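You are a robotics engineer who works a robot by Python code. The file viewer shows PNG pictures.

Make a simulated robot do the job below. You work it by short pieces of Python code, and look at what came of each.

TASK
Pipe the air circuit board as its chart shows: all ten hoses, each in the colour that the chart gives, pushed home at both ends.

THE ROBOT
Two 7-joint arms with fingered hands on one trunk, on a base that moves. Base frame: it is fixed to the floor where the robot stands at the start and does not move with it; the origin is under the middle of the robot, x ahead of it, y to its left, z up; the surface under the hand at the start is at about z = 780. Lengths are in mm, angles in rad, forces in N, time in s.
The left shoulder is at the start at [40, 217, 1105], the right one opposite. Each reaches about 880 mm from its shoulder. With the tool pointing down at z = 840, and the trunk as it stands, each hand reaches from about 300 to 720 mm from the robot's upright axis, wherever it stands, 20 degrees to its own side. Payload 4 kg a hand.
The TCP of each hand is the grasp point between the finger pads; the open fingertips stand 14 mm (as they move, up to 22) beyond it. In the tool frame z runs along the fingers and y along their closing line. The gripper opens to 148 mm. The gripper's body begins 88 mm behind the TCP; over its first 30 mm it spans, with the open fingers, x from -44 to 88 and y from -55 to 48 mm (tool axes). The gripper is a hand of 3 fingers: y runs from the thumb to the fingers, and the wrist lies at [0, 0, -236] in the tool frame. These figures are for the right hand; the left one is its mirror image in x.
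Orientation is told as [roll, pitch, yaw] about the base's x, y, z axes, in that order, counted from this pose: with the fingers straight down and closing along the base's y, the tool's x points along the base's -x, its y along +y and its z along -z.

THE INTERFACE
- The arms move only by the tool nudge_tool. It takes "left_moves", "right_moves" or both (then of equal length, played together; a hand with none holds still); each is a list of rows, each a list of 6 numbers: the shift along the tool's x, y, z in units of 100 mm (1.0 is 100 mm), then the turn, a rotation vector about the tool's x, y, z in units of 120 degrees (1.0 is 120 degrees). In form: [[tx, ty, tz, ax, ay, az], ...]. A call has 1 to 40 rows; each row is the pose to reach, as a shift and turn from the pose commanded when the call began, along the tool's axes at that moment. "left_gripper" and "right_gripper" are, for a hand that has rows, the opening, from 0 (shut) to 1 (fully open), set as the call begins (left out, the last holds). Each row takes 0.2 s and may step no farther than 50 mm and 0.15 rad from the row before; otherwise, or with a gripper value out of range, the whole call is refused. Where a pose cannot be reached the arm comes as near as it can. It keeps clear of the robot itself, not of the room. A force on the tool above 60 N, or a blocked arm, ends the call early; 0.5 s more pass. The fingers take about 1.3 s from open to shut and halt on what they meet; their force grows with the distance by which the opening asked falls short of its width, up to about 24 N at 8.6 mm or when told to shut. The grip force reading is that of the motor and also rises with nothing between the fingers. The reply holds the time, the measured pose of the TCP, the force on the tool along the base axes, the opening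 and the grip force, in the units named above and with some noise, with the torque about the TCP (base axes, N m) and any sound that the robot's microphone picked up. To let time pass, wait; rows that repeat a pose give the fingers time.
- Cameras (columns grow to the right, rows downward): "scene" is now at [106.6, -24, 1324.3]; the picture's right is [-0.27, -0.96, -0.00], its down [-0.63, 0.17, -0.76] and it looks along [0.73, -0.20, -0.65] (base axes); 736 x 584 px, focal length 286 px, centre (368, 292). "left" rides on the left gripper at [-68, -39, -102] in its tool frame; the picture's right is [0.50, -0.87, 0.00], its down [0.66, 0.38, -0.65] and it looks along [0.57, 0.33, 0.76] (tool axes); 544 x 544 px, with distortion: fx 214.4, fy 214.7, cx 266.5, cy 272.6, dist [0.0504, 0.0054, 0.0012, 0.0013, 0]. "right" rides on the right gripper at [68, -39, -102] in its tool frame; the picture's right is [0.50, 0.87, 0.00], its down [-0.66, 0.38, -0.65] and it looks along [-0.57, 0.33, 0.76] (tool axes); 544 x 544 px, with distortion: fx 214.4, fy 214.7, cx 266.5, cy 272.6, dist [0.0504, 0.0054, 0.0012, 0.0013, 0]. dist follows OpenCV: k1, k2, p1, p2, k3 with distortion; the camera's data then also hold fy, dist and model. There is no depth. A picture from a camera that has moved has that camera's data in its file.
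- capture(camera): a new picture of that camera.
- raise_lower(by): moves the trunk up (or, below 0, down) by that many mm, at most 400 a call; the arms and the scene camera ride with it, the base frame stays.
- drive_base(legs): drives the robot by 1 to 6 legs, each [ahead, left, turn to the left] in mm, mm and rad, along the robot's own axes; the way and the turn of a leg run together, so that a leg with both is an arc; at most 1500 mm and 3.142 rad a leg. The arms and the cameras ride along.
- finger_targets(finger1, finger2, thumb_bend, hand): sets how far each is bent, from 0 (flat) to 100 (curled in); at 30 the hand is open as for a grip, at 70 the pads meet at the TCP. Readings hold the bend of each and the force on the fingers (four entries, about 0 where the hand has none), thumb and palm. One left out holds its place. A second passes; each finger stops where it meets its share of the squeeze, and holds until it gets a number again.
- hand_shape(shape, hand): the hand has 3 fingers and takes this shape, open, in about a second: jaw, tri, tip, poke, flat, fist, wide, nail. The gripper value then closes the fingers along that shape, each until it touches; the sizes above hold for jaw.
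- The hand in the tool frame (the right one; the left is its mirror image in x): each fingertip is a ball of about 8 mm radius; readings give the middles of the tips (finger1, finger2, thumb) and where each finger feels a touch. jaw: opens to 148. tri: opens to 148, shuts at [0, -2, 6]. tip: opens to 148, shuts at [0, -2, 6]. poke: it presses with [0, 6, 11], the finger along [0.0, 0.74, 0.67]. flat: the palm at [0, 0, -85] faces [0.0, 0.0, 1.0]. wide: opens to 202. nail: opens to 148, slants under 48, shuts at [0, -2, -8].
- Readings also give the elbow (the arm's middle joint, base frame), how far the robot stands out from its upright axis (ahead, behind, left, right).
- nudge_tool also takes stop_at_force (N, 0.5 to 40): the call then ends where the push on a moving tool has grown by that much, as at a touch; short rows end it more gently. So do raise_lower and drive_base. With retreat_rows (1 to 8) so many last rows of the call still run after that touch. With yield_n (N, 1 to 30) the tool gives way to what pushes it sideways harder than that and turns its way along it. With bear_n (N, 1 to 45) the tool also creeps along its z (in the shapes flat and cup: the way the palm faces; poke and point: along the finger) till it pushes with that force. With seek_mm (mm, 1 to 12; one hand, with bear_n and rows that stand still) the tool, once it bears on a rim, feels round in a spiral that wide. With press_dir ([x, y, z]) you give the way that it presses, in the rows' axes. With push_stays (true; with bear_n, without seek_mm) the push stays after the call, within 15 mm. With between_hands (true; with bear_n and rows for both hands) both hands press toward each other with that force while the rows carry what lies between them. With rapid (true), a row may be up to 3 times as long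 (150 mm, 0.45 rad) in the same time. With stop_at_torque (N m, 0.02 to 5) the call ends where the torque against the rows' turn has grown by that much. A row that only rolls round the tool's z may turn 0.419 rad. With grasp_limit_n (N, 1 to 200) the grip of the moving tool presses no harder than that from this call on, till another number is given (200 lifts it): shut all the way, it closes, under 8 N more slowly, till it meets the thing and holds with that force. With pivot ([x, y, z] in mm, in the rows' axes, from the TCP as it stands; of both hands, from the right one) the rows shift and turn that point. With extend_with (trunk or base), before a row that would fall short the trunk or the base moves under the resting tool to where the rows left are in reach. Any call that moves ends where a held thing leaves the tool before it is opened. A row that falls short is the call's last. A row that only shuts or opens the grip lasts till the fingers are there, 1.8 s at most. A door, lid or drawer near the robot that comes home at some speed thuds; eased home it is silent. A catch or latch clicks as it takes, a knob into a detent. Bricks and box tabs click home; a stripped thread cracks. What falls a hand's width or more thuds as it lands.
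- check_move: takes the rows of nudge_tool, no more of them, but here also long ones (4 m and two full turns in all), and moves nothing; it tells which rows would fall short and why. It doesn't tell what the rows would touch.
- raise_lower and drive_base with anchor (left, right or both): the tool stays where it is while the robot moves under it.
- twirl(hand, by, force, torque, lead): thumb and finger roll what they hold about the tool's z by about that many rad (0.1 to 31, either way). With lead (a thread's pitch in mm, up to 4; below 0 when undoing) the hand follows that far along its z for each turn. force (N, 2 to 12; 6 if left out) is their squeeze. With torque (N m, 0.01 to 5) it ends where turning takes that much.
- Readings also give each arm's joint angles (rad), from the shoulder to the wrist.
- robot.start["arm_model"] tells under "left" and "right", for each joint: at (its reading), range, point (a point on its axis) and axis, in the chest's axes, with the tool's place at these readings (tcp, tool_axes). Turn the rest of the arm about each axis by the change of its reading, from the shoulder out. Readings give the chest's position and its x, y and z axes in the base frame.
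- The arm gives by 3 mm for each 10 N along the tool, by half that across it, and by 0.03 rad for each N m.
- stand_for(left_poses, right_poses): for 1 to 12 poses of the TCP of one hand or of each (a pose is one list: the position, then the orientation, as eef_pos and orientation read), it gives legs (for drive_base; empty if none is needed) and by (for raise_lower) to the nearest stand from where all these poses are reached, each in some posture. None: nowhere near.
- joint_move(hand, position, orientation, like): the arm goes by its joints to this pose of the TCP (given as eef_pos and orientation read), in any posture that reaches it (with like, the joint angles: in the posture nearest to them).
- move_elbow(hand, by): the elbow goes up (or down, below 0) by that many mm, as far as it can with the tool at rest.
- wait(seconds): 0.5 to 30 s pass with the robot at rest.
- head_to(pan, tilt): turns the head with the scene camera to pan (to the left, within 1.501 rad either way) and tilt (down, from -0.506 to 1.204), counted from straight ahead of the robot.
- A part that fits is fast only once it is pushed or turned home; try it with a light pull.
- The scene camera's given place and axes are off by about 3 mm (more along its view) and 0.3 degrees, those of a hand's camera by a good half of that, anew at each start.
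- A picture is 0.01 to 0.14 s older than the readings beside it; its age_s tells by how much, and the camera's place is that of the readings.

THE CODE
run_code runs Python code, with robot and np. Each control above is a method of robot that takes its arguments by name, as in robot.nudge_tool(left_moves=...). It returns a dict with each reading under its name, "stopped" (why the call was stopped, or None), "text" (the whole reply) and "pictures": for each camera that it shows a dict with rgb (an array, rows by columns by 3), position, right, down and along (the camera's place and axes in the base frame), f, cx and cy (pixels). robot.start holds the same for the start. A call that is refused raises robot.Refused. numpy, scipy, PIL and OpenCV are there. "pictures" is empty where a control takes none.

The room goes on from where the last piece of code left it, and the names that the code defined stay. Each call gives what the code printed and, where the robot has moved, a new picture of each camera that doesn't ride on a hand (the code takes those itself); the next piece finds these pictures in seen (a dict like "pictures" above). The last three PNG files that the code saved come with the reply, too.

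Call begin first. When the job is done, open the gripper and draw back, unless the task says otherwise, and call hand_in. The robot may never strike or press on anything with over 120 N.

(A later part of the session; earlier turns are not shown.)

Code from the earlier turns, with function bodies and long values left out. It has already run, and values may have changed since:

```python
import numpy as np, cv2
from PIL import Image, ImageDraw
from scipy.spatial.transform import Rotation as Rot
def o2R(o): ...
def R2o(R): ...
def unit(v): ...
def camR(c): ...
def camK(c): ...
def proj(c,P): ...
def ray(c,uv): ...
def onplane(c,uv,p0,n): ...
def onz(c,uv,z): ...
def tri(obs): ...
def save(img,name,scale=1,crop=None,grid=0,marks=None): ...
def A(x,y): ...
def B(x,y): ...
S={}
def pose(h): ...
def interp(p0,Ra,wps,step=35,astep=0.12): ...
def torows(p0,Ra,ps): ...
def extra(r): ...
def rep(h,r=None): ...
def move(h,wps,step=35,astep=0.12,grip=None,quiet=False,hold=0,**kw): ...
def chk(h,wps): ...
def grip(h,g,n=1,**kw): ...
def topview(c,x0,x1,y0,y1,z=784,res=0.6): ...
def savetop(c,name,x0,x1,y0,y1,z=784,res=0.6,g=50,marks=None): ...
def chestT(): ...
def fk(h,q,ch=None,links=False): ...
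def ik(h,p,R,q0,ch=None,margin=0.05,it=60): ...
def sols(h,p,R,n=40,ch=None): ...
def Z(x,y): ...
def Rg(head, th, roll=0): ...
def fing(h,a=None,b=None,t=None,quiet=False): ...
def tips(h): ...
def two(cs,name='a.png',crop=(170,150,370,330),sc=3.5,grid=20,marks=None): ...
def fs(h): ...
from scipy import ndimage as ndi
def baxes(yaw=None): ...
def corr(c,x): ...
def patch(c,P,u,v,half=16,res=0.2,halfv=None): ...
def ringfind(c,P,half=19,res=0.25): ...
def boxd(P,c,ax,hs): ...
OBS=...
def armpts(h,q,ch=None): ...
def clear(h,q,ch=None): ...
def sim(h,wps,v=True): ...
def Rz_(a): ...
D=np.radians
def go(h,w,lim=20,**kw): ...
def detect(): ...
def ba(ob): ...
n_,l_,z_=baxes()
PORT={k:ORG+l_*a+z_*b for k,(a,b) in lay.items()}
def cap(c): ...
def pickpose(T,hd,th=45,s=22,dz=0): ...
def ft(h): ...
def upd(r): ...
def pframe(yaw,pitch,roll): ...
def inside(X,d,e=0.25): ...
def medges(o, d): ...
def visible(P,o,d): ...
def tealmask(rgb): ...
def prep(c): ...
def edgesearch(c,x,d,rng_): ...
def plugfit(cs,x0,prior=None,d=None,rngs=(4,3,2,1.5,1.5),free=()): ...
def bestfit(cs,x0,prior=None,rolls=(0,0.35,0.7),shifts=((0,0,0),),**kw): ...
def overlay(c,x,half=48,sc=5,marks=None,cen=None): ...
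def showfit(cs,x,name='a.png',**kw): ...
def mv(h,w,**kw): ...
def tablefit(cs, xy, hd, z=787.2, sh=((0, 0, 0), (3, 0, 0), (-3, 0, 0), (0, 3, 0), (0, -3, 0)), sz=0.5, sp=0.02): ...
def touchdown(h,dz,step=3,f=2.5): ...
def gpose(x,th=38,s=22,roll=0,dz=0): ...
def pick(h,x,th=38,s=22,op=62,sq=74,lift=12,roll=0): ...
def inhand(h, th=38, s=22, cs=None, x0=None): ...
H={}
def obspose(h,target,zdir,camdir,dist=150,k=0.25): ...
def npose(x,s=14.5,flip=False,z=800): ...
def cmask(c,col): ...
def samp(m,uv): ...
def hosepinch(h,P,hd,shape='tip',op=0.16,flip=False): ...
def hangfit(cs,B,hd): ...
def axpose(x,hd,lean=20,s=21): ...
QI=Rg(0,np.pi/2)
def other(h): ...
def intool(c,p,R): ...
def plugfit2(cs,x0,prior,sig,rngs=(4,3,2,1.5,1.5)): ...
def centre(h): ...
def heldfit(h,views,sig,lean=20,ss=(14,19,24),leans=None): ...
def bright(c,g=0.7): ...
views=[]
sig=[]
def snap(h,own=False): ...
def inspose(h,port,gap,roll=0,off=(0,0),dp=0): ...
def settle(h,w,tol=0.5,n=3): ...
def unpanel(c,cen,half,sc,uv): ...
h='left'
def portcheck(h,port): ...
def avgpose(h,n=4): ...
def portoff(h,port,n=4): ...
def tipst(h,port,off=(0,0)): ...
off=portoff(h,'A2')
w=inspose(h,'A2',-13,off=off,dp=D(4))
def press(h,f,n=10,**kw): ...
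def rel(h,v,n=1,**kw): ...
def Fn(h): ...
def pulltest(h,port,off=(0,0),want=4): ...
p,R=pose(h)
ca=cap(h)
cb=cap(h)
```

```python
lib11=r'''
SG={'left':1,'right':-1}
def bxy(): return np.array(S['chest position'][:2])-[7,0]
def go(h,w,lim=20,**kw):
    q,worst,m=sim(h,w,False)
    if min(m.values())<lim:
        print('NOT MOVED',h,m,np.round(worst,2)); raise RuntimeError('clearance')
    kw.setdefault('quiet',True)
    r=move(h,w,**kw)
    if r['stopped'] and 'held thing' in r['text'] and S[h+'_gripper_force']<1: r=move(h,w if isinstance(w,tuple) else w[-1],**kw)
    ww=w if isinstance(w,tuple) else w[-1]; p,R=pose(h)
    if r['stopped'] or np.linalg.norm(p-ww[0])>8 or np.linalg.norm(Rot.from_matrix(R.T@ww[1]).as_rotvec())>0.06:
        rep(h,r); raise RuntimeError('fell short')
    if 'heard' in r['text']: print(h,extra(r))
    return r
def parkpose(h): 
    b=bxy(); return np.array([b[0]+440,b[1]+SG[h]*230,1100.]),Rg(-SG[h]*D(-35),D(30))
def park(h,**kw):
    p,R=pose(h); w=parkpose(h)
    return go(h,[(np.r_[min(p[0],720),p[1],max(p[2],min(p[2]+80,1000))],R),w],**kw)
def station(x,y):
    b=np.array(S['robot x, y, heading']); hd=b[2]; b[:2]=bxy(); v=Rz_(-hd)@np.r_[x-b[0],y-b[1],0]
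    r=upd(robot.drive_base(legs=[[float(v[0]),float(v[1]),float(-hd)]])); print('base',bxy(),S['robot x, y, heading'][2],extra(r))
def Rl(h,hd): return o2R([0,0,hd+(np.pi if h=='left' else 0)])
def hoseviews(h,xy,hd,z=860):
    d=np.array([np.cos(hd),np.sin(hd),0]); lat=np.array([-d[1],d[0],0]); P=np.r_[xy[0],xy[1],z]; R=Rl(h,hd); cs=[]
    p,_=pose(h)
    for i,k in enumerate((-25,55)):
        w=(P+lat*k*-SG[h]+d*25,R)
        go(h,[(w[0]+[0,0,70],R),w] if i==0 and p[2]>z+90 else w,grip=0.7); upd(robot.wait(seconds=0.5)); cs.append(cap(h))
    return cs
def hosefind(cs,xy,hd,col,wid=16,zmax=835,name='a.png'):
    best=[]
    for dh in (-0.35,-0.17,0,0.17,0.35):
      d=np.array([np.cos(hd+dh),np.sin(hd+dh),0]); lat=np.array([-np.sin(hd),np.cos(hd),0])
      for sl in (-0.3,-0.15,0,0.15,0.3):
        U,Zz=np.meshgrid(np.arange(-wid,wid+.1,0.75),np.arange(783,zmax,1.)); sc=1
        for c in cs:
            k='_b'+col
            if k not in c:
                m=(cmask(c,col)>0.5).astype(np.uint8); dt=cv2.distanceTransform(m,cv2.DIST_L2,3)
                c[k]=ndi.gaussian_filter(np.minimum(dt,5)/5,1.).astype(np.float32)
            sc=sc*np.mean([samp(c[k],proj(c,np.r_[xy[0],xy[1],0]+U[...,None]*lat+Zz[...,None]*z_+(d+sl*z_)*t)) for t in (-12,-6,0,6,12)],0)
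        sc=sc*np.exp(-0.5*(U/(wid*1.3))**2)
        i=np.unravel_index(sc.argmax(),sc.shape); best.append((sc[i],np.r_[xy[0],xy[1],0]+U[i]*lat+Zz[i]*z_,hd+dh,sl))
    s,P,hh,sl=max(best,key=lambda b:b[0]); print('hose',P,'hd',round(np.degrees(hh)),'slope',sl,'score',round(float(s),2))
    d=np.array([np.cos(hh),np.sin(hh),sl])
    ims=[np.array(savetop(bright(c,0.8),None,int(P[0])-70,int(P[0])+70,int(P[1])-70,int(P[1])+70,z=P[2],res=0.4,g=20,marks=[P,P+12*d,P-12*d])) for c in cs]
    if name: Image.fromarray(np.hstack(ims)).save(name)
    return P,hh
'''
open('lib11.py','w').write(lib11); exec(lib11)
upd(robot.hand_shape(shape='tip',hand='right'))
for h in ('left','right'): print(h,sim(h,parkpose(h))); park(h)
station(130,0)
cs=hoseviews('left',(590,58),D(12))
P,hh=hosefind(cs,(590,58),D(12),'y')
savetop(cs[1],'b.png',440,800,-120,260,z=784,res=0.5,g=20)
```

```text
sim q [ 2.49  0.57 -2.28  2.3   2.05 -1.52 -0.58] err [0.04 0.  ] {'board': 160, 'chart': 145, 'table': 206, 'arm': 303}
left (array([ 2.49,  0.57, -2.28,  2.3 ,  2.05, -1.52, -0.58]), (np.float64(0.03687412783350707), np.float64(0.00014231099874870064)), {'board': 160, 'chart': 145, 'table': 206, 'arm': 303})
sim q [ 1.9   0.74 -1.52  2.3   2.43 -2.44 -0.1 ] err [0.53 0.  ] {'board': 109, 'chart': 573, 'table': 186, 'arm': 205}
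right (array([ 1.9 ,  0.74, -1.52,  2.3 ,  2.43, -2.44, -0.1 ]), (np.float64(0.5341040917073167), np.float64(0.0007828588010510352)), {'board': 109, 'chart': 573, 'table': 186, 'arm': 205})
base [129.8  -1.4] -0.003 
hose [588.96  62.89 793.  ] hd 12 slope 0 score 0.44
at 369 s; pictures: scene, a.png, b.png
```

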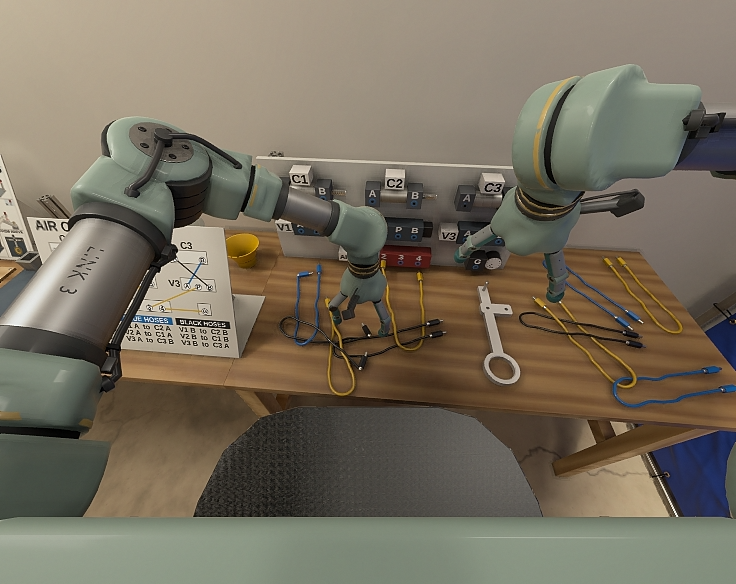

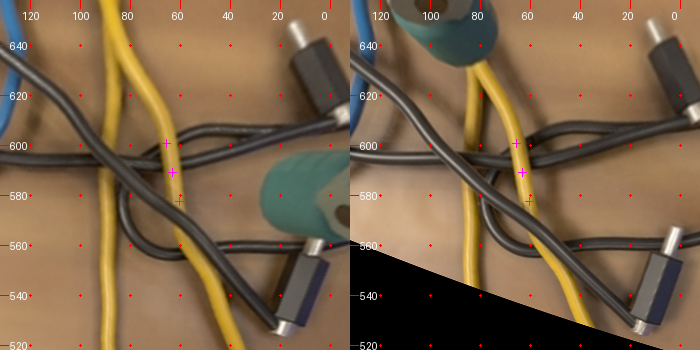

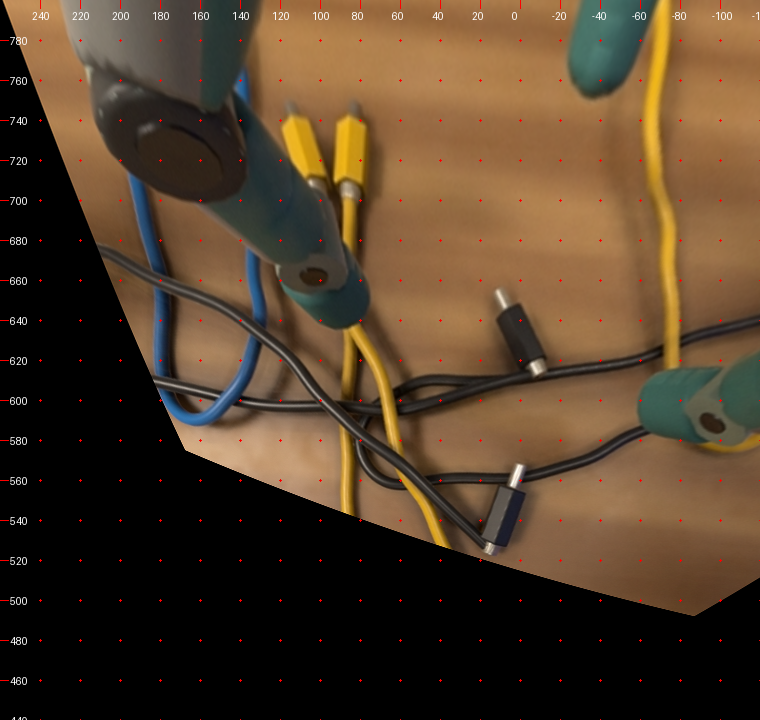

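```python
def hosepinch(h,P,hd,op=0.15,zoff=6.,flip=False,shape='tip'):
    if S[h+'_shape']!=shape: upd(robot.hand_shape(shape=shape,hand=h))
    R=Rl(h,hd+(np.pi if flip else 0)); p=np.array(P,float)-R@np.array([0,-3,zoff]); zmin=795.5 if shape=='tip' else 779.5
    low=p[2]<zmin+1; p[2]=max(p[2],zmin+1)
    go(h,(p+[0,0,32],R),grip=op); go(h,(p+[0,0,14],R))
    r=touchdown(h,19 if low else pose(h)[0][2]-p[2],step=3,f=2)
    print('down',pose(h)[0]-p,S.get(h+'_touch'))
    r=grip(h,0,n=7,grasp_limit_n=15,**(dict(bear_n=2) if low else {}))
    r=grip(h,0,n=3)
    print('w',S[h+'_gripper_width'],S[h+'_gripper_force'],S[h+'_fingertips'])
def crops(cs,crop=(130,130,400,400),sc=2,name='a.png'):
    Image.fromarray(np.hstack([np.array(save(bright(c,0.8),None,sc,crop)) for c in cs])).save(name)
P,hh=hosefind(cs,(608,66),D(15),'y',wid=8,name=None)
h='left'; hosepinch(h,P,hh,op=0.13,zoff=7.5); ca=cap(h)
p,R=pose(h); go(h,(p+[10,0,45],R),step=12); cb=cap(h); print(S['left_ft_force'])
crops([ca,cb])
```

```text
hose [607.55  67.69 794.  ] hd 15 slope -0.15 score 0.46
down [-0.72  0.01  0.3 ] None
w 0.1 14.9 [[-7.9, 6.7, 7.6], [9.0, 4.7, 8.5], [0.3, -9.8, 7.4]]
[-0.6, 0.1, -0.4]
at 377 s; pictures: scene, a.png
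```

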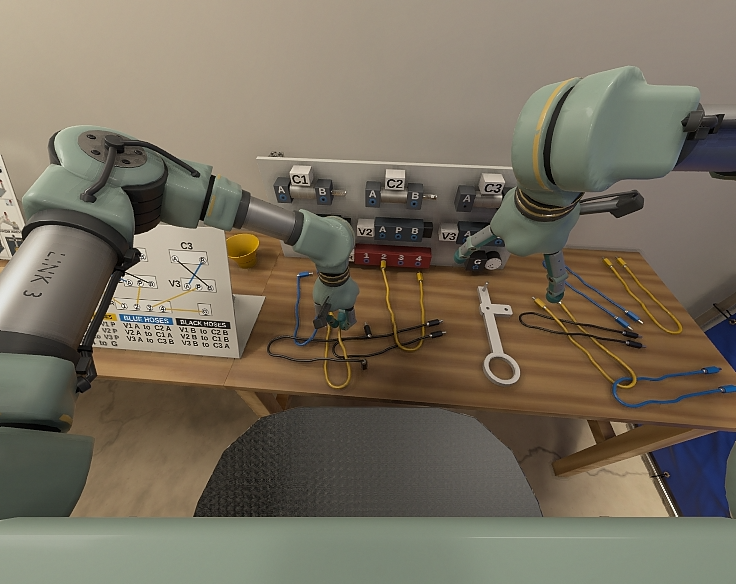

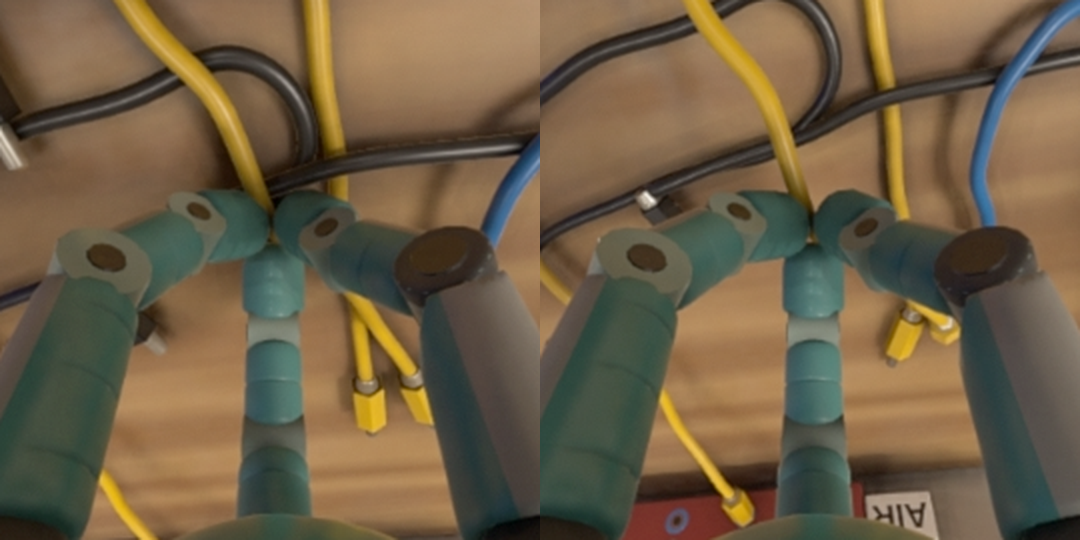

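```python
lib12=r'''
def blobmap(c,col,rad):
    m=(cmask(c,col)>0.5).astype(np.uint8); dt=cv2.distanceTransform(m,cv2.DIST_L2,3)
    return ndi.gaussian_filter(np.minimum(dt,rad)/rad,0.8).astype(np.float32)
def hangfind(cs,E,col,rx=55,rz=45):
    g=np.arange(-rx,rx+.1,2.); X,Y,Zz=np.meshgrid(g,g,np.arange(-rz,rz+.1,2.),indexing='ij'); P=E+np.stack([X,Y,Zz],-1).reshape(-1,len(g),3); sc=1
    for c in cs:
        m=blobmap(c,col,7.*c['f']/np.linalg.norm(E-c['position']))
        sc=sc*np.mean([samp(m,proj(c,P+[0,0,t])) for t in (-9,-3,3,9)],0)**2
    sc=sc*(P[...,2]>803)*np.exp(-0.5*(np.linalg.norm(P-E,axis=-1)/90)**2)
    i=np.unravel_index(sc.argmax(),sc.shape); print('blob',P[i],round(float(sc[i])**(0.5/len(cs)),2)); return P[i]
def pinchpt(h):
    p,R=pose(h); return p+R@[0,-2,6]
def present(l,P,hd,via=None,**kw):
    p,R=pose(l); R1=Rl(l,hd); wps=[]
    rv=Rot.from_matrix(R1@R.T).as_rotvec()
    if via is not None: wps=via
    else: wps=[(np.r_[p[:2]*0.8+np.array(P[:2])*0.2,max(p[2],P[2]-25)],Rot.from_rotvec(rv*0.2).as_matrix()@R)]
    go(l,wps+[(np.array(P,float),R1)],step=15,astep=0.09,**kw); upd(robot.wait(seconds=1.)); print('lifter F',S[l+'_mean force'])
def axp(B,hd,lean,s=23.5):
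    R=Rg(hd,D(-lean)); return B+[0,0,s-14.6]-R@np.array([0,0,5.5]),R
def lookplug(h,col,hd,L=100,lean=0,drop=0.62,via=None):
    l=other(h); pp=pinchpt(l); d=np.array([np.cos(hd),np.sin(hd),0])
    E=pp+d*L*0.83-[0,0,L*drop+14]
    p,R=axp(E,hd,lean); 
    if S[h+'_shape']!='tip': upd(robot.hand_shape(shape='tip',hand=h))
    w1=(p+d*55+[0,0,75],R); w2=(p+d*40+[0,0,25],R)
    go(h,(via or [])+[(w1[0]+d*50+[0,0,30],R),w1],grip=0.55); upd(robot.wait(seconds=0.5)); c1=cap(h); sc=cap('scene')
    go(h,w2); upd(robot.wait(seconds=0.5)); c2=cap(h)
    B=hangfind([c1,c2,sc],E,col); v=B-pp; hd2=np.arctan2(v[1],v[0]); hd2=hd+(hd2-hd+np.pi)%(2*np.pi)-np.pi
    x=hangfit([c1,c2,sc],B,hd2); print('rel',v,'hd',round(np.degrees(hd2)))
    Image.fromarray(np.hstack([overlay(bright(c1),x,45,4),overlay(bright(c2),x,45,4),overlay(bright(sc),x,30,6)])).save('a.png')
    return x,hd2
'''
open('lib12.py','w').write(lib12); exec(lib12)
present('left',(660,95,905),D(-65))
x,hd=lookplug('right','y',D(-65),L=100,lean=25)
```

```text
lifter F [-0.2, 0.0, -0.28]
NOT MOVED right {'board': 16, 'chart': 318, 'table': 187, 'arm': 99} [0.25 0.  ]
Traceback (most recent call last):
  File "code62", line 38, in <module>
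    x,hd=lookplug('right','y',D(-65),L=100,lean=25)
         ~~~~~~~~^^^^^^^^^^^^^^^^^^^^^^^^^^^^^^^^^^
RuntimeError: clearance
at 382 s; pictures: scene
```

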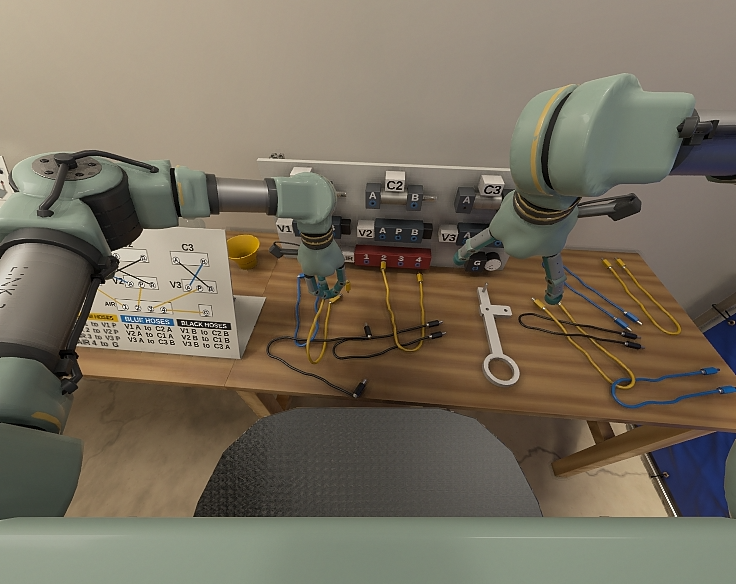

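```python
present('left',(650,90,905),D(-95))
x,hd=lookplug('right','y',D(-80),L=100,lean=25)
```

```text
lifter F [-0.19, 0.05, -0.15]
blob [697.71  12.69 835.  ] 0.66
hang [699.13  13.28 822.47] [ 0.04  0.01 -1.  ] 0.71
rel [ 45.41 -76.74 -63.  ] hd -59
at 391 s; pictures: scene, a.png
```

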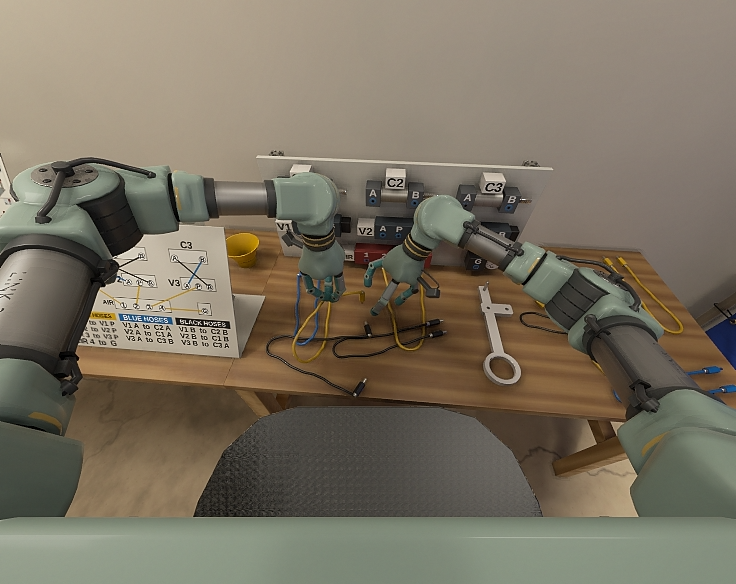

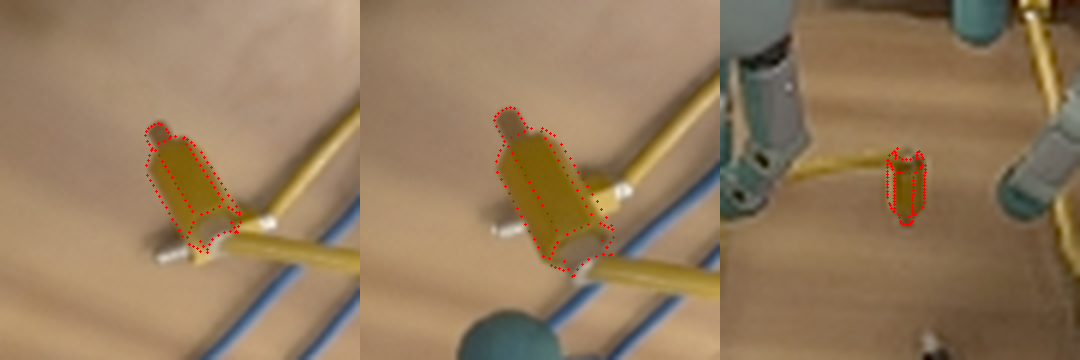

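```python
lib13=r'''
def takeplug(h,x,hd,lean=0,s=23.5):
    B=x[:3]-14.6*pframe(*x[3:6])[:,0]; p,R=axp(B,hd,lean,s)
    go(h,(p-R[:,2]*48,R),grip=0.25); go(h,(p-R[:,2]*24,R),step=12); upd(robot.wait(seconds=0.5))
    c1=cap(h); x2=hangfit([c1,cap('scene')],B,hd); B2=x2[:3]-14.6*pframe(*x2[3:6])[:,0]
    if np.linalg.norm(B2-B)<7: B=(B+B2*2)/3
    else: print('!! moved?',B2-B); Image.fromarray(overlay(bright(c1),x2)).save('a.png'); raise RuntimeError('check')
    p,R=axp(B,hd,lean,s); go(h,(p,R),step=8); upd(robot.wait(seconds=0.5)); c2=cap(h)
    grip(h,0,n=6,grasp_limit_n=8); grip(h,0,n=5,grasp_limit_n=200); ft(h); print('w',S[h+'_gripper_width'])
    global TK; TK=[overlay(bright(c2),x2,40,4),np.array(save(bright(cap(h)),None,4,(226,200,306,280)))]
    Image.fromarray(np.hstack(TK)).save('a.png')
    if not(9.5<S[h+'_gripper_width']<16 and min(S[h+'_finger forces'][:2])>12): raise RuntimeError('bad grip')
def letgo(l,hd):
    grip(l,0.25,n=3); p,R=pose(l); d=np.array([np.cos(hd),np.sin(hd),0])
    mv(l,[(p-d*12+[0,0,35],R),(p-d*50+[0,0,60],R)])
def heldfit(h,views,sig,ss=(15,19,23),leans=(0,7,14),yaws=(0,)):
    cen=QI@centre(h); out=[]
    def prior(x):
        a=pframe(*x[3:6])[:,0]; v=x[:3]-cen; return (v-a*(v@a))/0.4
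    for s in ss:
        for ln in leans:
          for yw in yaws:
            for r in (0,0.5):
                a=pframe(np.radians(yw),np.radians(ln),0)[:,0]
                out.append(plugfit2(views,np.r_[cen+s*a,np.radians(yw),np.radians(ln),r],prior,sig,rngs=(4,2.5,1.5)))
    out.sort(key=lambda o:-o[1])
    print('top',[(round(o[1],2),np.round(QI.T@(o[0][:3]+12*pframe(*o[0][3:6])[:,0]),1).tolist()) for o in out[:3]])
    x,sc,cs2=plugfit2(views,out[0][0],prior,sig,rngs=(2,1.5,1.5))
    a=pframe(*x[3:6])[:,0]; H[h]=(QI.T@x[:3],QI.T@a); v=x[:3]-cen
    print('held: s %.1f yaw %.1f pitch %.1f score %.2f'%(v@a,np.degrees(x[3]),np.degrees(x[4]),sc),'shifts',x[6:],'tip',H[h][0]+12*H[h][1])
    return x,cs2
def measure(h,M,oh=58,leans=(0,7,14),name='b.png',via=None,**kw):
    global views,sig,XH,CS2
    l=other(h); oh=SG[h]*np.radians(oh); M=np.array(M,float)
    if S[l+'_shape']!='fist': upd(robot.hand_shape(shape='fist',hand=l))
    go(h,(M,Rg(oh,D(-10))),step=20)
    wo=obspose(l,M-[0,0,10],[np.cos(oh),np.sin(oh),-0.33],[-np.sin(oh)*SG[h],np.cos(oh)*SG[h],0.5],dist=190,k=0.1)
    back=-np.array([np.cos(oh),np.sin(oh),0])
    go(l,(via or [])+[(wo[0]+back*45+[0,0,30],wo[1]),wo])
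    views=[];sig=[]
    def snap(own=False):
        upd(robot.wait(seconds=0.5)); p,R=pose(h)
        views.append(intool(cap(l),p,R)); sig.append(1.5)
        if own: views.append(intool(cap(h),p,R)); sig.append(0.4)
    snap()
    go(h,[(M,Rg(oh*0.3,D(30))),(M+[-8,0,-8],Rg(oh-SG[h]*D(80),D(72)))],step=20); snap(True)
    XH,CS2=heldfit(h,views,sig,leans=leans,**kw)
    Image.fromarray(np.hstack([overlay(bright(c),XH,30,7,cen=XH[:3]-4*pframe(*XH[3:6])[:,0]) for c in CS2])).save(name)
'''
open('lib13.py','w').write(lib13); exec(lib13)
takeplug('right',x,hd,lean=27)
letgo('left',hd)
measure('right',(690,-20,905),leans=(5,12,19))
```

```text
NOT MOVED right {'board': 16, 'chart': 297, 'table': 146, 'arm': 78} [0.09 0.  ]
Traceback (most recent call last):
  File "code64", line 52, in <module>
    takeplug('right',x,hd,lean=27)
    ~~~~~~~~^^^^^^^^^^^^^^^^^^^^^^
RuntimeError: clearance
at 391 s; pictures: none, as the robot has not moved
```

```python
hd=D(-74)
takeplug('right',x,hd,lean=27)
letgo('left',hd)
measure('right',(690,-20,905),leans=(5,12,19))
```

```text
hang [698.76  12.99 823.4 ] [-0.    0.03 -1.  ] 0.68
t 398.1 [67.0, 68.0, 69.0] [[12.2, 6.7, 5.8], [-10.1, 6.6, 4.9], [0.3, -8.3, 4.8]] [21.2, 21.8, 0.1] touch [[8.2, 5.1, 4.5], [-7.5, 5.5, 5.0], [0.4, -3.4, 5.3]] F [0.0, 0.5, -0.9]
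w 9.3
Traceback (most recent call last):
  File "code65", line 3, in <module>
    takeplug('right',x,hd,lean=27)
    ~~~~~~~~^^^^^^^^^^^^^^^^^^^^^^
RuntimeError: bad grip
at 398 s; pictures: scene, a.png
```

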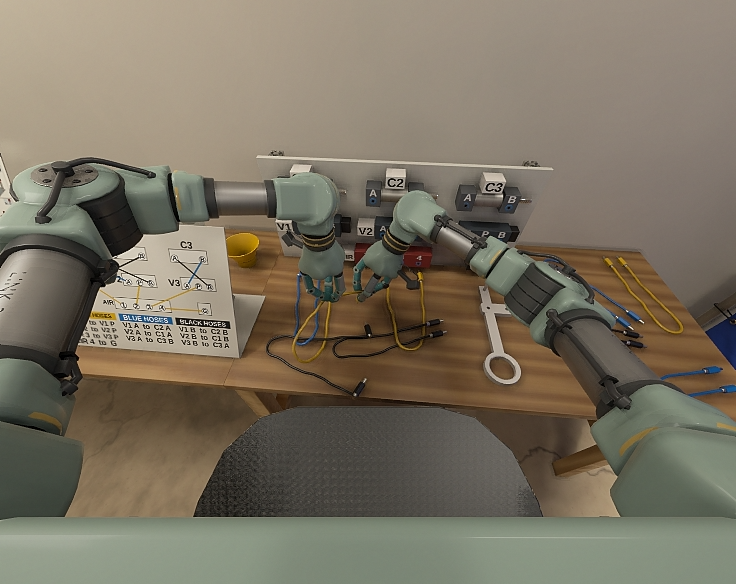

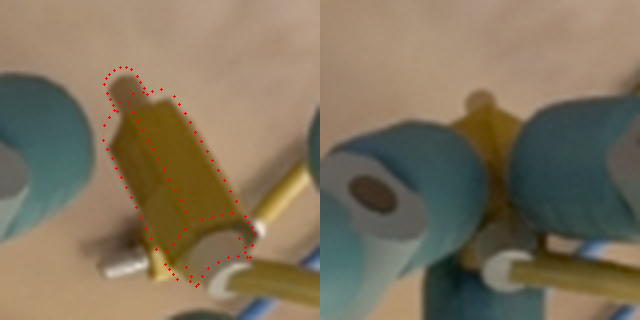

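```python
h='right'
def tcentre(h):
    T=np.array(S[h+'_touch'],float); A=2*(T[1:,:2]-T[0,:2]); b=(T[1:,:2]**2).sum(1)-(T[0,:2]**2).sum()
    c=np.linalg.solve(A,b); return np.r_[c,T[:,2].mean()],np.linalg.norm(T[0,:2]-c)
grip(h,0.25,n=3); upd(robot.wait(seconds=2))
c1=cap(h); x2=hangfit([c1,cap('scene')],x[:3]+[0,0,14.6],hd)
p,R=pose(h); a=R.T@pframe(*x2[3:6])[:,0]; o=R.T@(x2[:3]-p); t=(o[2]-5.5)/a[2]; print('axis at tip plane',o-t*a,'s',t)
i1=overlay(bright(c1),x2,40,5)
go(h,(p+R@np.r_[(o-t*a)[:2]+[0,1.0],0]+[0,0,22.5-t],R),step=5)
grip(h,0,n=6,grasp_limit_n=8); ft(h); grip(h,0,n=5,grasp_limit_n=200); ft(h); print('w',S[h+'_gripper_width'],tcentre(h))
Image.fromarray(np.hstack([i1,np.array(save(bright(cap(h)),None,5,(226,200,306,280)))])).save('a.png')
```

```text
hang [700.53  17.39 820.95] [ 0. -0. -1.] 0.63
axis at tip plane [-4.41  3.44  5.5 ] s 27.036234698216326
t 404.7 [67.0, 68.0, 67.0] [[12.1, 7.3, 4.8], [-10.3, 6.5, 6.2], [-0.7, -11.1, 4.8]] [7.3, 7.0, 0.0] touch [[6.8, 4.5, 5.0], [-5.4, 2.4, 4.7], [-0.7, -6.1, 6.0]] F [0.5, 1.2, 0.5]
t 405.7 [68.0, 69.0, 67.0] [[11.1, 5.4, 4.6], [-10.1, 5.7, 4.7], [0.0, -10.2, 4.4]] [20.9, 20.7, 0.0] touch [[6.5, 4.4, 5.0], [-5.9, 4.9, 5.2], [-0.3, -6.1, 4.8]] F [0.6, 1.0, -1.0]
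w 11.3 (array([0.16, 1.06, 5.  ]), np.float64(7.171611977846379))
at 406 s; pictures: scene, a.png
```

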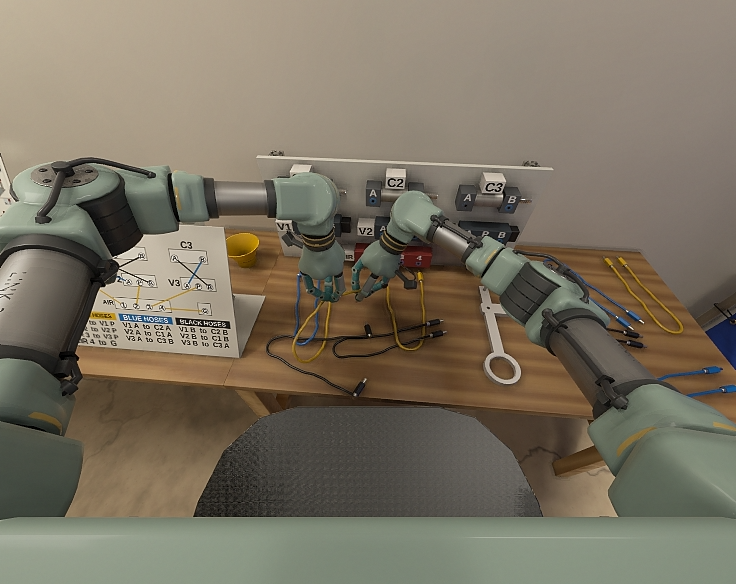

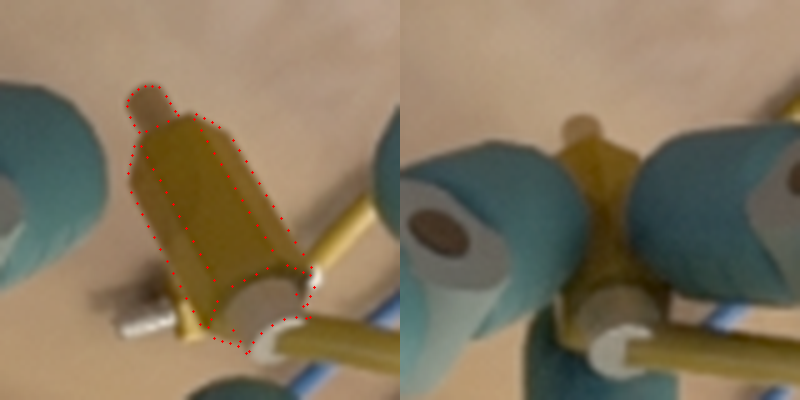

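```python
def centre(h):
    tp=np.array(S[h+'_fingertips']).mean(0)
    try: return (tp+tcentre(h)[0])/2
    except Exception: return tp
letgo('left',hd)
measure('right',(690,-20,905),leans=(5,12,19))
```

```text
top [(np.float64(0.64), [-0.2, -2.8, 35.6]), (np.float64(0.63), [-0.0, -3.9, 35.0]), (np.float64(0.57), [0.0, -5.2, 35.1])]
held: s 19.1 yaw 2.4 pitch 6.2 score 0.57 shifts [ 0.22 -0.32 -0.54  0.43 -0.13  0.04] tip [-0.73 -2.56 35.56]
at 425 s; pictures: scene, b.png
```

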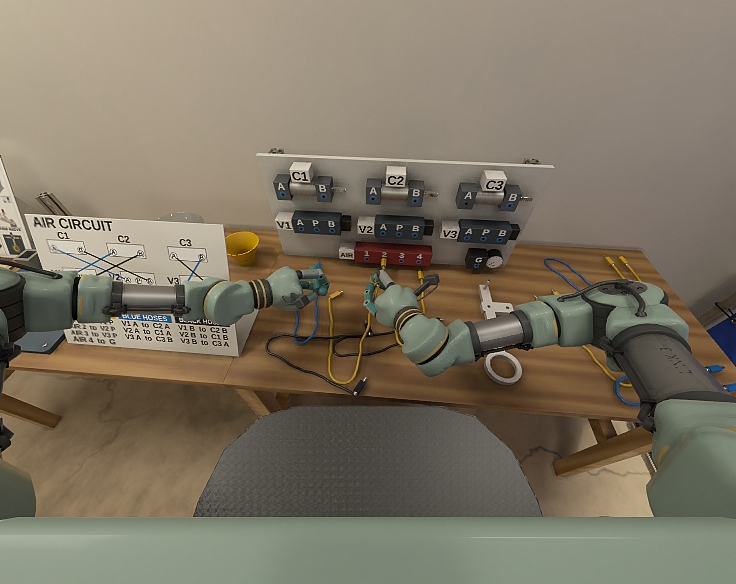

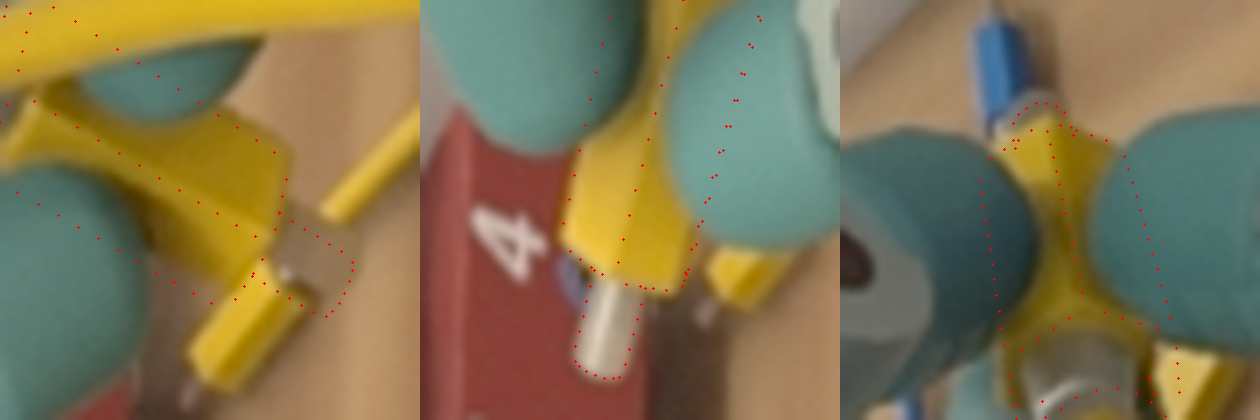

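```python
lib14=r'''
DONE={'A2':'y'}
def settip(h,tip):
    tip=np.array(tip,float); a=unit(tip-centre(h)); H[h]=(tip-12*a,a)
def portoff(h,port,c=None,thr=0.8,rad=125):
    c=c or cap(h); v=[]
    for k,P in PORT.items():
        dd=np.linalg.norm(P-PORT[port])
        if dd>rad or k=='C3A' or k in DONE: continue
        q=ringfind(c,P,half=15)
        if q and q[1]>thr: v.append([(q[2]-P)@l_,(q[2]-P)[2],3 if k==port else 1])
    if not v: print('no rings'); return None
    v=np.array(v); o=np.average(v[:,:2],0,v[:,2]); print('portoff',o,'sd',v[:,:2].std(0),len(v)); return o
def approach(h,port,dp=0,roll=0,via=None,up=30):
    global OFF,IP
    IP=dict(dp=np.radians(dp),roll=np.radians(roll))
    w=inspose(h,port,45,**IP)
    go(h,(via or [])+[(w[0]+[0,0,up]-n_*10,w[1])],step=20,lim=12)
    r=move(h,w,step=8,stop_at_force=4,quiet=True)
    if r['stopped']: raise RuntimeError('touched')
    upd(robot.wait(seconds=0.5)); c0=cap(h); o=portoff(h,port,c0); OFF=np.zeros(2) if o is None else o
    r=move(h,inspose(h,port,3.5,off=OFF,**IP),step=8,stop_at_force=4,quiet=True)
    if r['stopped']: raise RuntimeError('touched')
    for i in range(2):
        upd(robot.wait(seconds=0.5)); c=cap(h); o=portoff(h,port,c,thr=0.84)
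        if o is not None: OFF=o
        p,R=pose(h); tipst(h,port,OFF); e=inspose(h,port,3.5,off=OFF,**IP)[0]+inspose(h,port,3.5,off=OFF,**IP)[1]@(H[h][0]+12*H[h][1])-(p+R@(H[h][0]+12*H[h][1])); e-=n_*(e@n_)
        if np.linalg.norm(e)<0.6 or i==1: break
        rel(h,e*0.8)
    global APR; APR=[np.array(save(bright(c0),None,2.2,(176,130,356,290))),np.array(save(bright(c),None,4.4,(226,195,316,275),marks=proj(c,[p+R@(H[h][0]+12*H[h][1]),PORT[port]+l_*OFF[0]+z_*OFF[1]])))]
def pushin(h,port,col):
    r=rel(h,n_*13.5,9,stop_at_force=6); upd(robot.wait(seconds=0.5)); d=tipst(h,port,OFF)
    if d<3.5:
        print('on the rim'); Image.fromarray(np.hstack(APR)).save('a.png'); return False
    return finish(h,port,col)
def finish(h,port,col,snap=False):
    for f in (17,22):
        r=press(h,f); d=tipst(h,port,OFF); snap|=('snap' in r['text'] or 'click' in r['text'])
        if snap and d>11: break
    if not(snap and d>11): print('NO SNAP'); Image.fromarray(np.hstack(APR)).save('a.png'); return False
    ok=pulltest(h,port,OFF); print('pull ok',ok)
    if not ok: return False
    DONE[port]=col
    grip(h,0.2,n=3); p,R=pose(h)
    r=move(h,(p-n_*28+[0,0,5],R),step=7,stop_at_force=5,quiet=True); c=cap(h)
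    Image.fromarray(np.hstack(APR+[np.array(save(bright(c),None,3.2,(216,170,326,280)))])).save('a.png')
    if r['stopped']: raise RuntimeError('caught')
    r=move(h,(p-n_*70+[0,0,45],R),step=12,stop_at_force=5,quiet=True)
    if r['stopped']: raise RuntimeError('caught')
    return True
'''
open('lib14.py','w').write(lib14); exec(lib14)
h='right'; settip(h,(0.1,-3.3,35.5))
pl,Rl_=pose('left'); go('left',(pl+[-60,40,90],Rl_))
approach(h,'A1',dp=4)
ok=pushin(h,'A1','y')
```

```text
portoff [ 0.01 -0.68] sd [0.44 0.36] 3
no rings
tip depth -2.0 lat 0.1 z -1.5 F(n,l,z) [-0.58  0.03 -0.05]
no rings
tip depth -2.3 lat -0.1 z 0.2 F(n,l,z) [ 0.02 -0.11 -0.15]
tip depth 5.0 lat 0.8 z 1.8 F(n,l,z) [-1.22  1.24 -0.31]
press 17  heard: snap
tip depth 12.4 lat 1.8 z -1.2 F(n,l,z) [-11.87  -0.28   1.2 ]
tip depth 11.9 lat 1.6 z -1.1 F(n,l,z) [-7.03 -0.09  0.34]
tip depth 10.4 lat 1.1 z 0.3 F(n,l,z) [ 0.77  0.82 -1.34]
tip depth 10.3 lat 1.0 z 0.7 F(n,l,z) [ 3.42  1.29 -2.79]
pull ok True
at 456 s; pictures: scene, a.png
```

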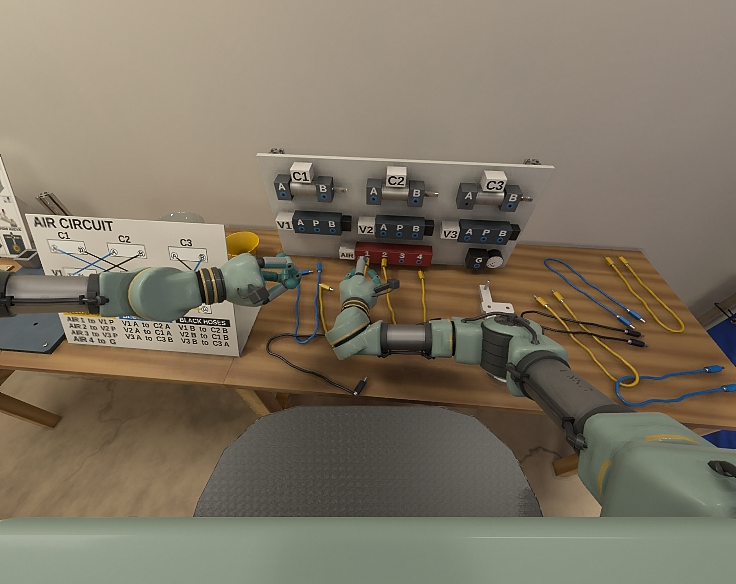

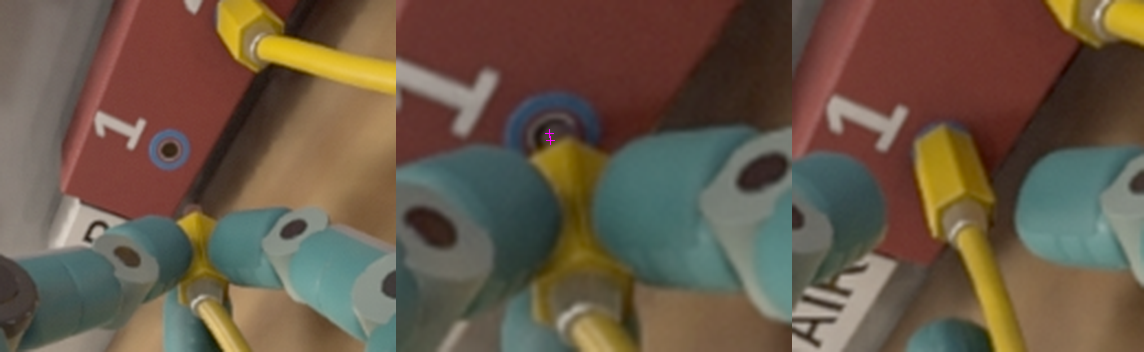

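```python
def parkpose(h): 
    b=bxy(); return np.array([b[0]+430,b[1]+SG[h]*260,1130.]),Rg(SG[h]*D(35),D(25))
def overview(x0=440,x1=900,y0=-420,y1=320,res=0.65,name='a.png'):
    upd(robot.wait(seconds=0.5)); s=cap('scene'); savetop(bright(s,0.8),name,x0,x1,y0,y1,z=784,res=res,g=50); return s
park('right'); park('left')
station(130,50)
s=overview()
```

```text
left p [ 617.2  147.  1022.3] o [0.938, -0.56, -2.452] F [0.1, 0.0, -0.2] w 0.0 gf 0.0 | left hand out of reach, approached as far as the arm can: row 6 (row 6: joint 3, 5 at its end (1 is at the shoulder); short by 8.0 mm and 0.105 rad) | left joints allow a turn about the tool's z of: [1.92, -4.014]
Traceback (most recent call last):
  File "code69", line 6, in <module>
    park('right'); park('left')
                   ~~~~^^^^^^^^
RuntimeError: fell short
at 463 s; pictures: scene
```

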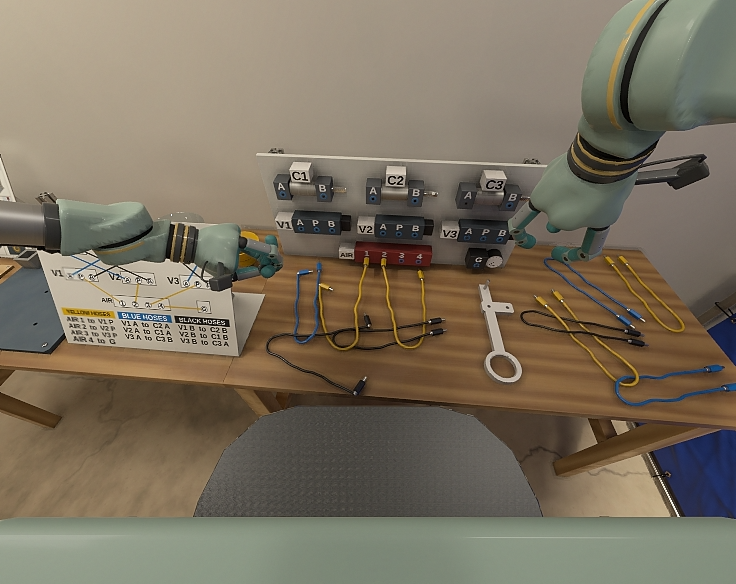

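```python
print(S['left_joint angles'],S['right_joint angles'])
QN=np.array([2.2,0.7,-1.8,2.0,2.2,-1.7,-0.5])
def jplan(h,w,seed=QN):
    q0=np.array(S[h+'_joint angles']); q,e,a=ik(h,w[0],w[1],seed,margin=0.15); mins={}; zmin=1e9; dev=0
    for t in np.linspace(0,1,25):
        qq=q0+(q-q0)*t; P=fk(h,qq)[0]; m=clear(h,qq)
        for k,v in OBS.items(): m[k]=min(m[k],round(float(boxd(P,*v))-60))
        for k,v in m.items(): mins[k]=min(mins.get(k,1e9),v)
    print('jplan',q,round(e,1),round(a,3),mins); return q,mins,e
def jmove(h,w,seed=QN,lim=35):
    q,m,e=jplan(h,w,seed)
    if min(m.values())<lim or e>2: raise RuntimeError('jclear')
    r=upd(robot.joint_move(hand=h,position=list(map(float,w[0])),orientation=list(map(float,R2o(w[1]))),like=list(map(float,q)))); print(S[h+'_joint angles'],extra(r))
jplan('left',parkpose('left'))
pl,Rl_=pose('left'); jplan('left',(np.array([560,120,1130.]),parkpose('left')[1]))
```

```text
[2.18, 0.937, -2.574, 2.026, -2.843, -0.379, -1.089] [2.124, 0.845, -1.635, 2.25, 2.478, -2.248, -0.367]
jplan [ 2.34  0.81 -1.93  2.23  2.33 -1.95 -0.58] 0.0 0.0 {'board': 133, 'chart': 65, 'table': 185, 'arm': 283}
jplan [ 2.31  0.39 -1.88  2.1   2.39 -1.83 -0.38] 0.0 0.0 {'board': 116, 'chart': 90, 'table': 185, 'arm': 143}
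at 463 s; pictures: none, as the robot has not moved
```

```python
pl,Rl_=pose('left'); r=move('left',(pl+[-20,-20,70],Rl_))
jmove('left',(np.array([560,150,1150.]),parkpose('left')[1]))
park('left')
station(130,50)
s=overview()
```

```text
left p [ 615.2  145.2 1030.1] o [0.938, -0.56, -2.452] F [0.1, -1.4, 0.4] w 0.0 gf 0.1 | left hand out of reach, approached as far as the arm can: row 1 (row 1: joint 3, 5 at its end (1 is at the shoulder); short by 17.0 mm and 0.0 rad) | left joints allow a turn about the tool's z of: [1.92, -4.014]
jplan [ 2.35  0.48 -1.88  2.11  2.43 -1.87 -0.44] 0.0 0.0 {'board': 133, 'chart': 96, 'table': 192, 'arm': 173}
[2.37, 0.489, -1.885, 2.128, 2.429, -1.861, -0.445] 
base [129.5  48.2] 0.001
at 477 s; pictures: scene, a.png
```

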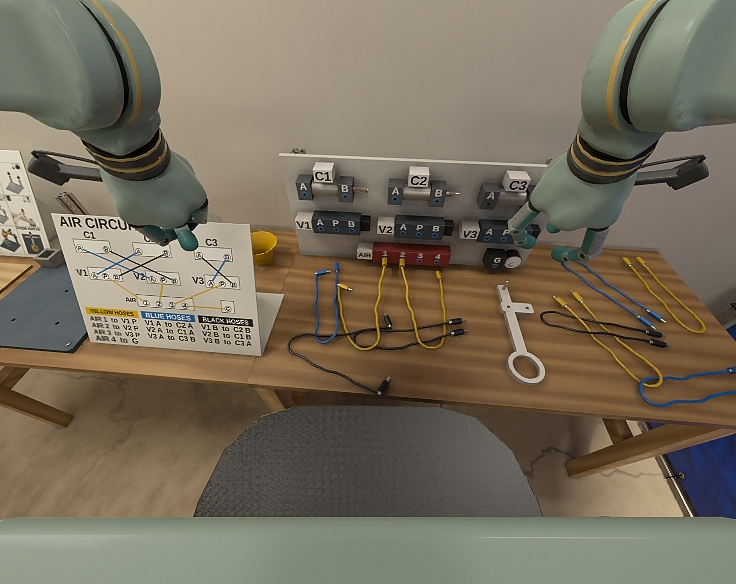

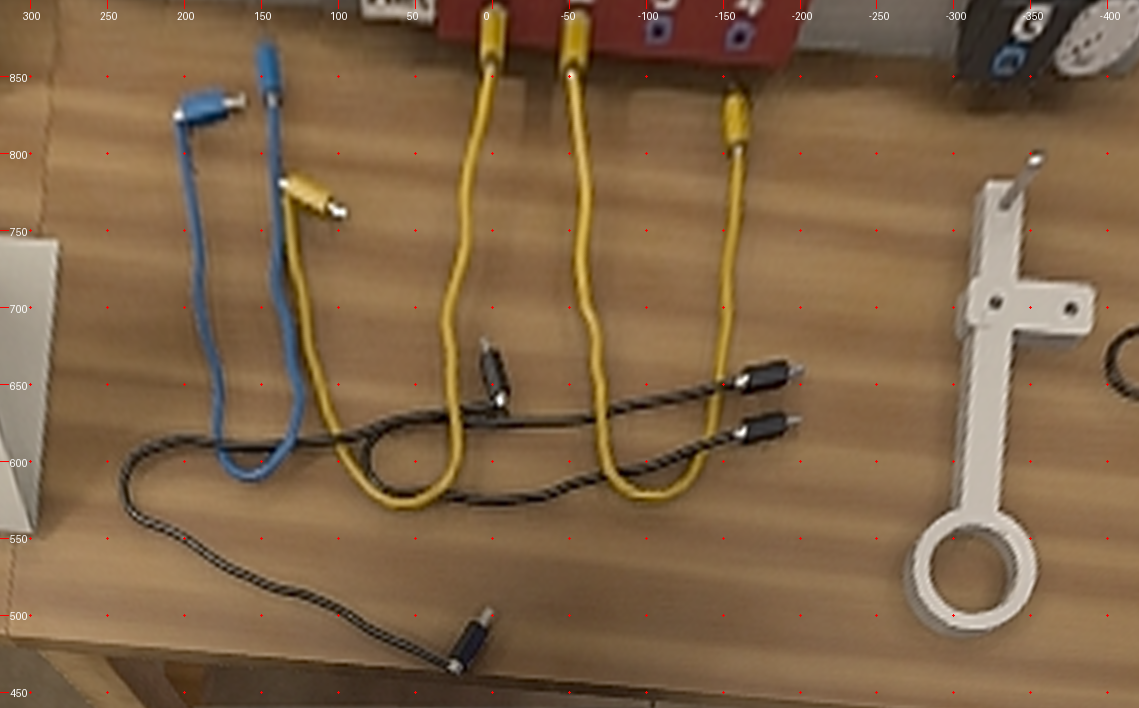

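```python
h='left'; upd(robot.hand_shape(shape='tip',hand=h))
cs=hoseviews(h,(634,108),D(18))
P,hh=hosefind(cs,(634,108),D(18),'y',wid=10,name='b.png')
hosepinch(h,P,hh,op=0.13,zoff=7.5); ca=cap(h)
p,R=pose(h); go(h,(p+[10,-10,45],R),step=12); cb=cap(h); print(S['left_ft_force'])
crops([ca,cb])
```

```text
hose [634.08 107.76 783.  ] hd 18 slope 0 score 0.34
down [0.3  1.99 4.2 ] None
w 0.0 14.5 [[-4.7, 3.6, 6.8], [5.3, 4.5, 8.8], [-0.4, -3.9, 6.9]]
[-0.4, 0.8, -0.2]
at 492 s; pictures: scene, b.png, a.png
```

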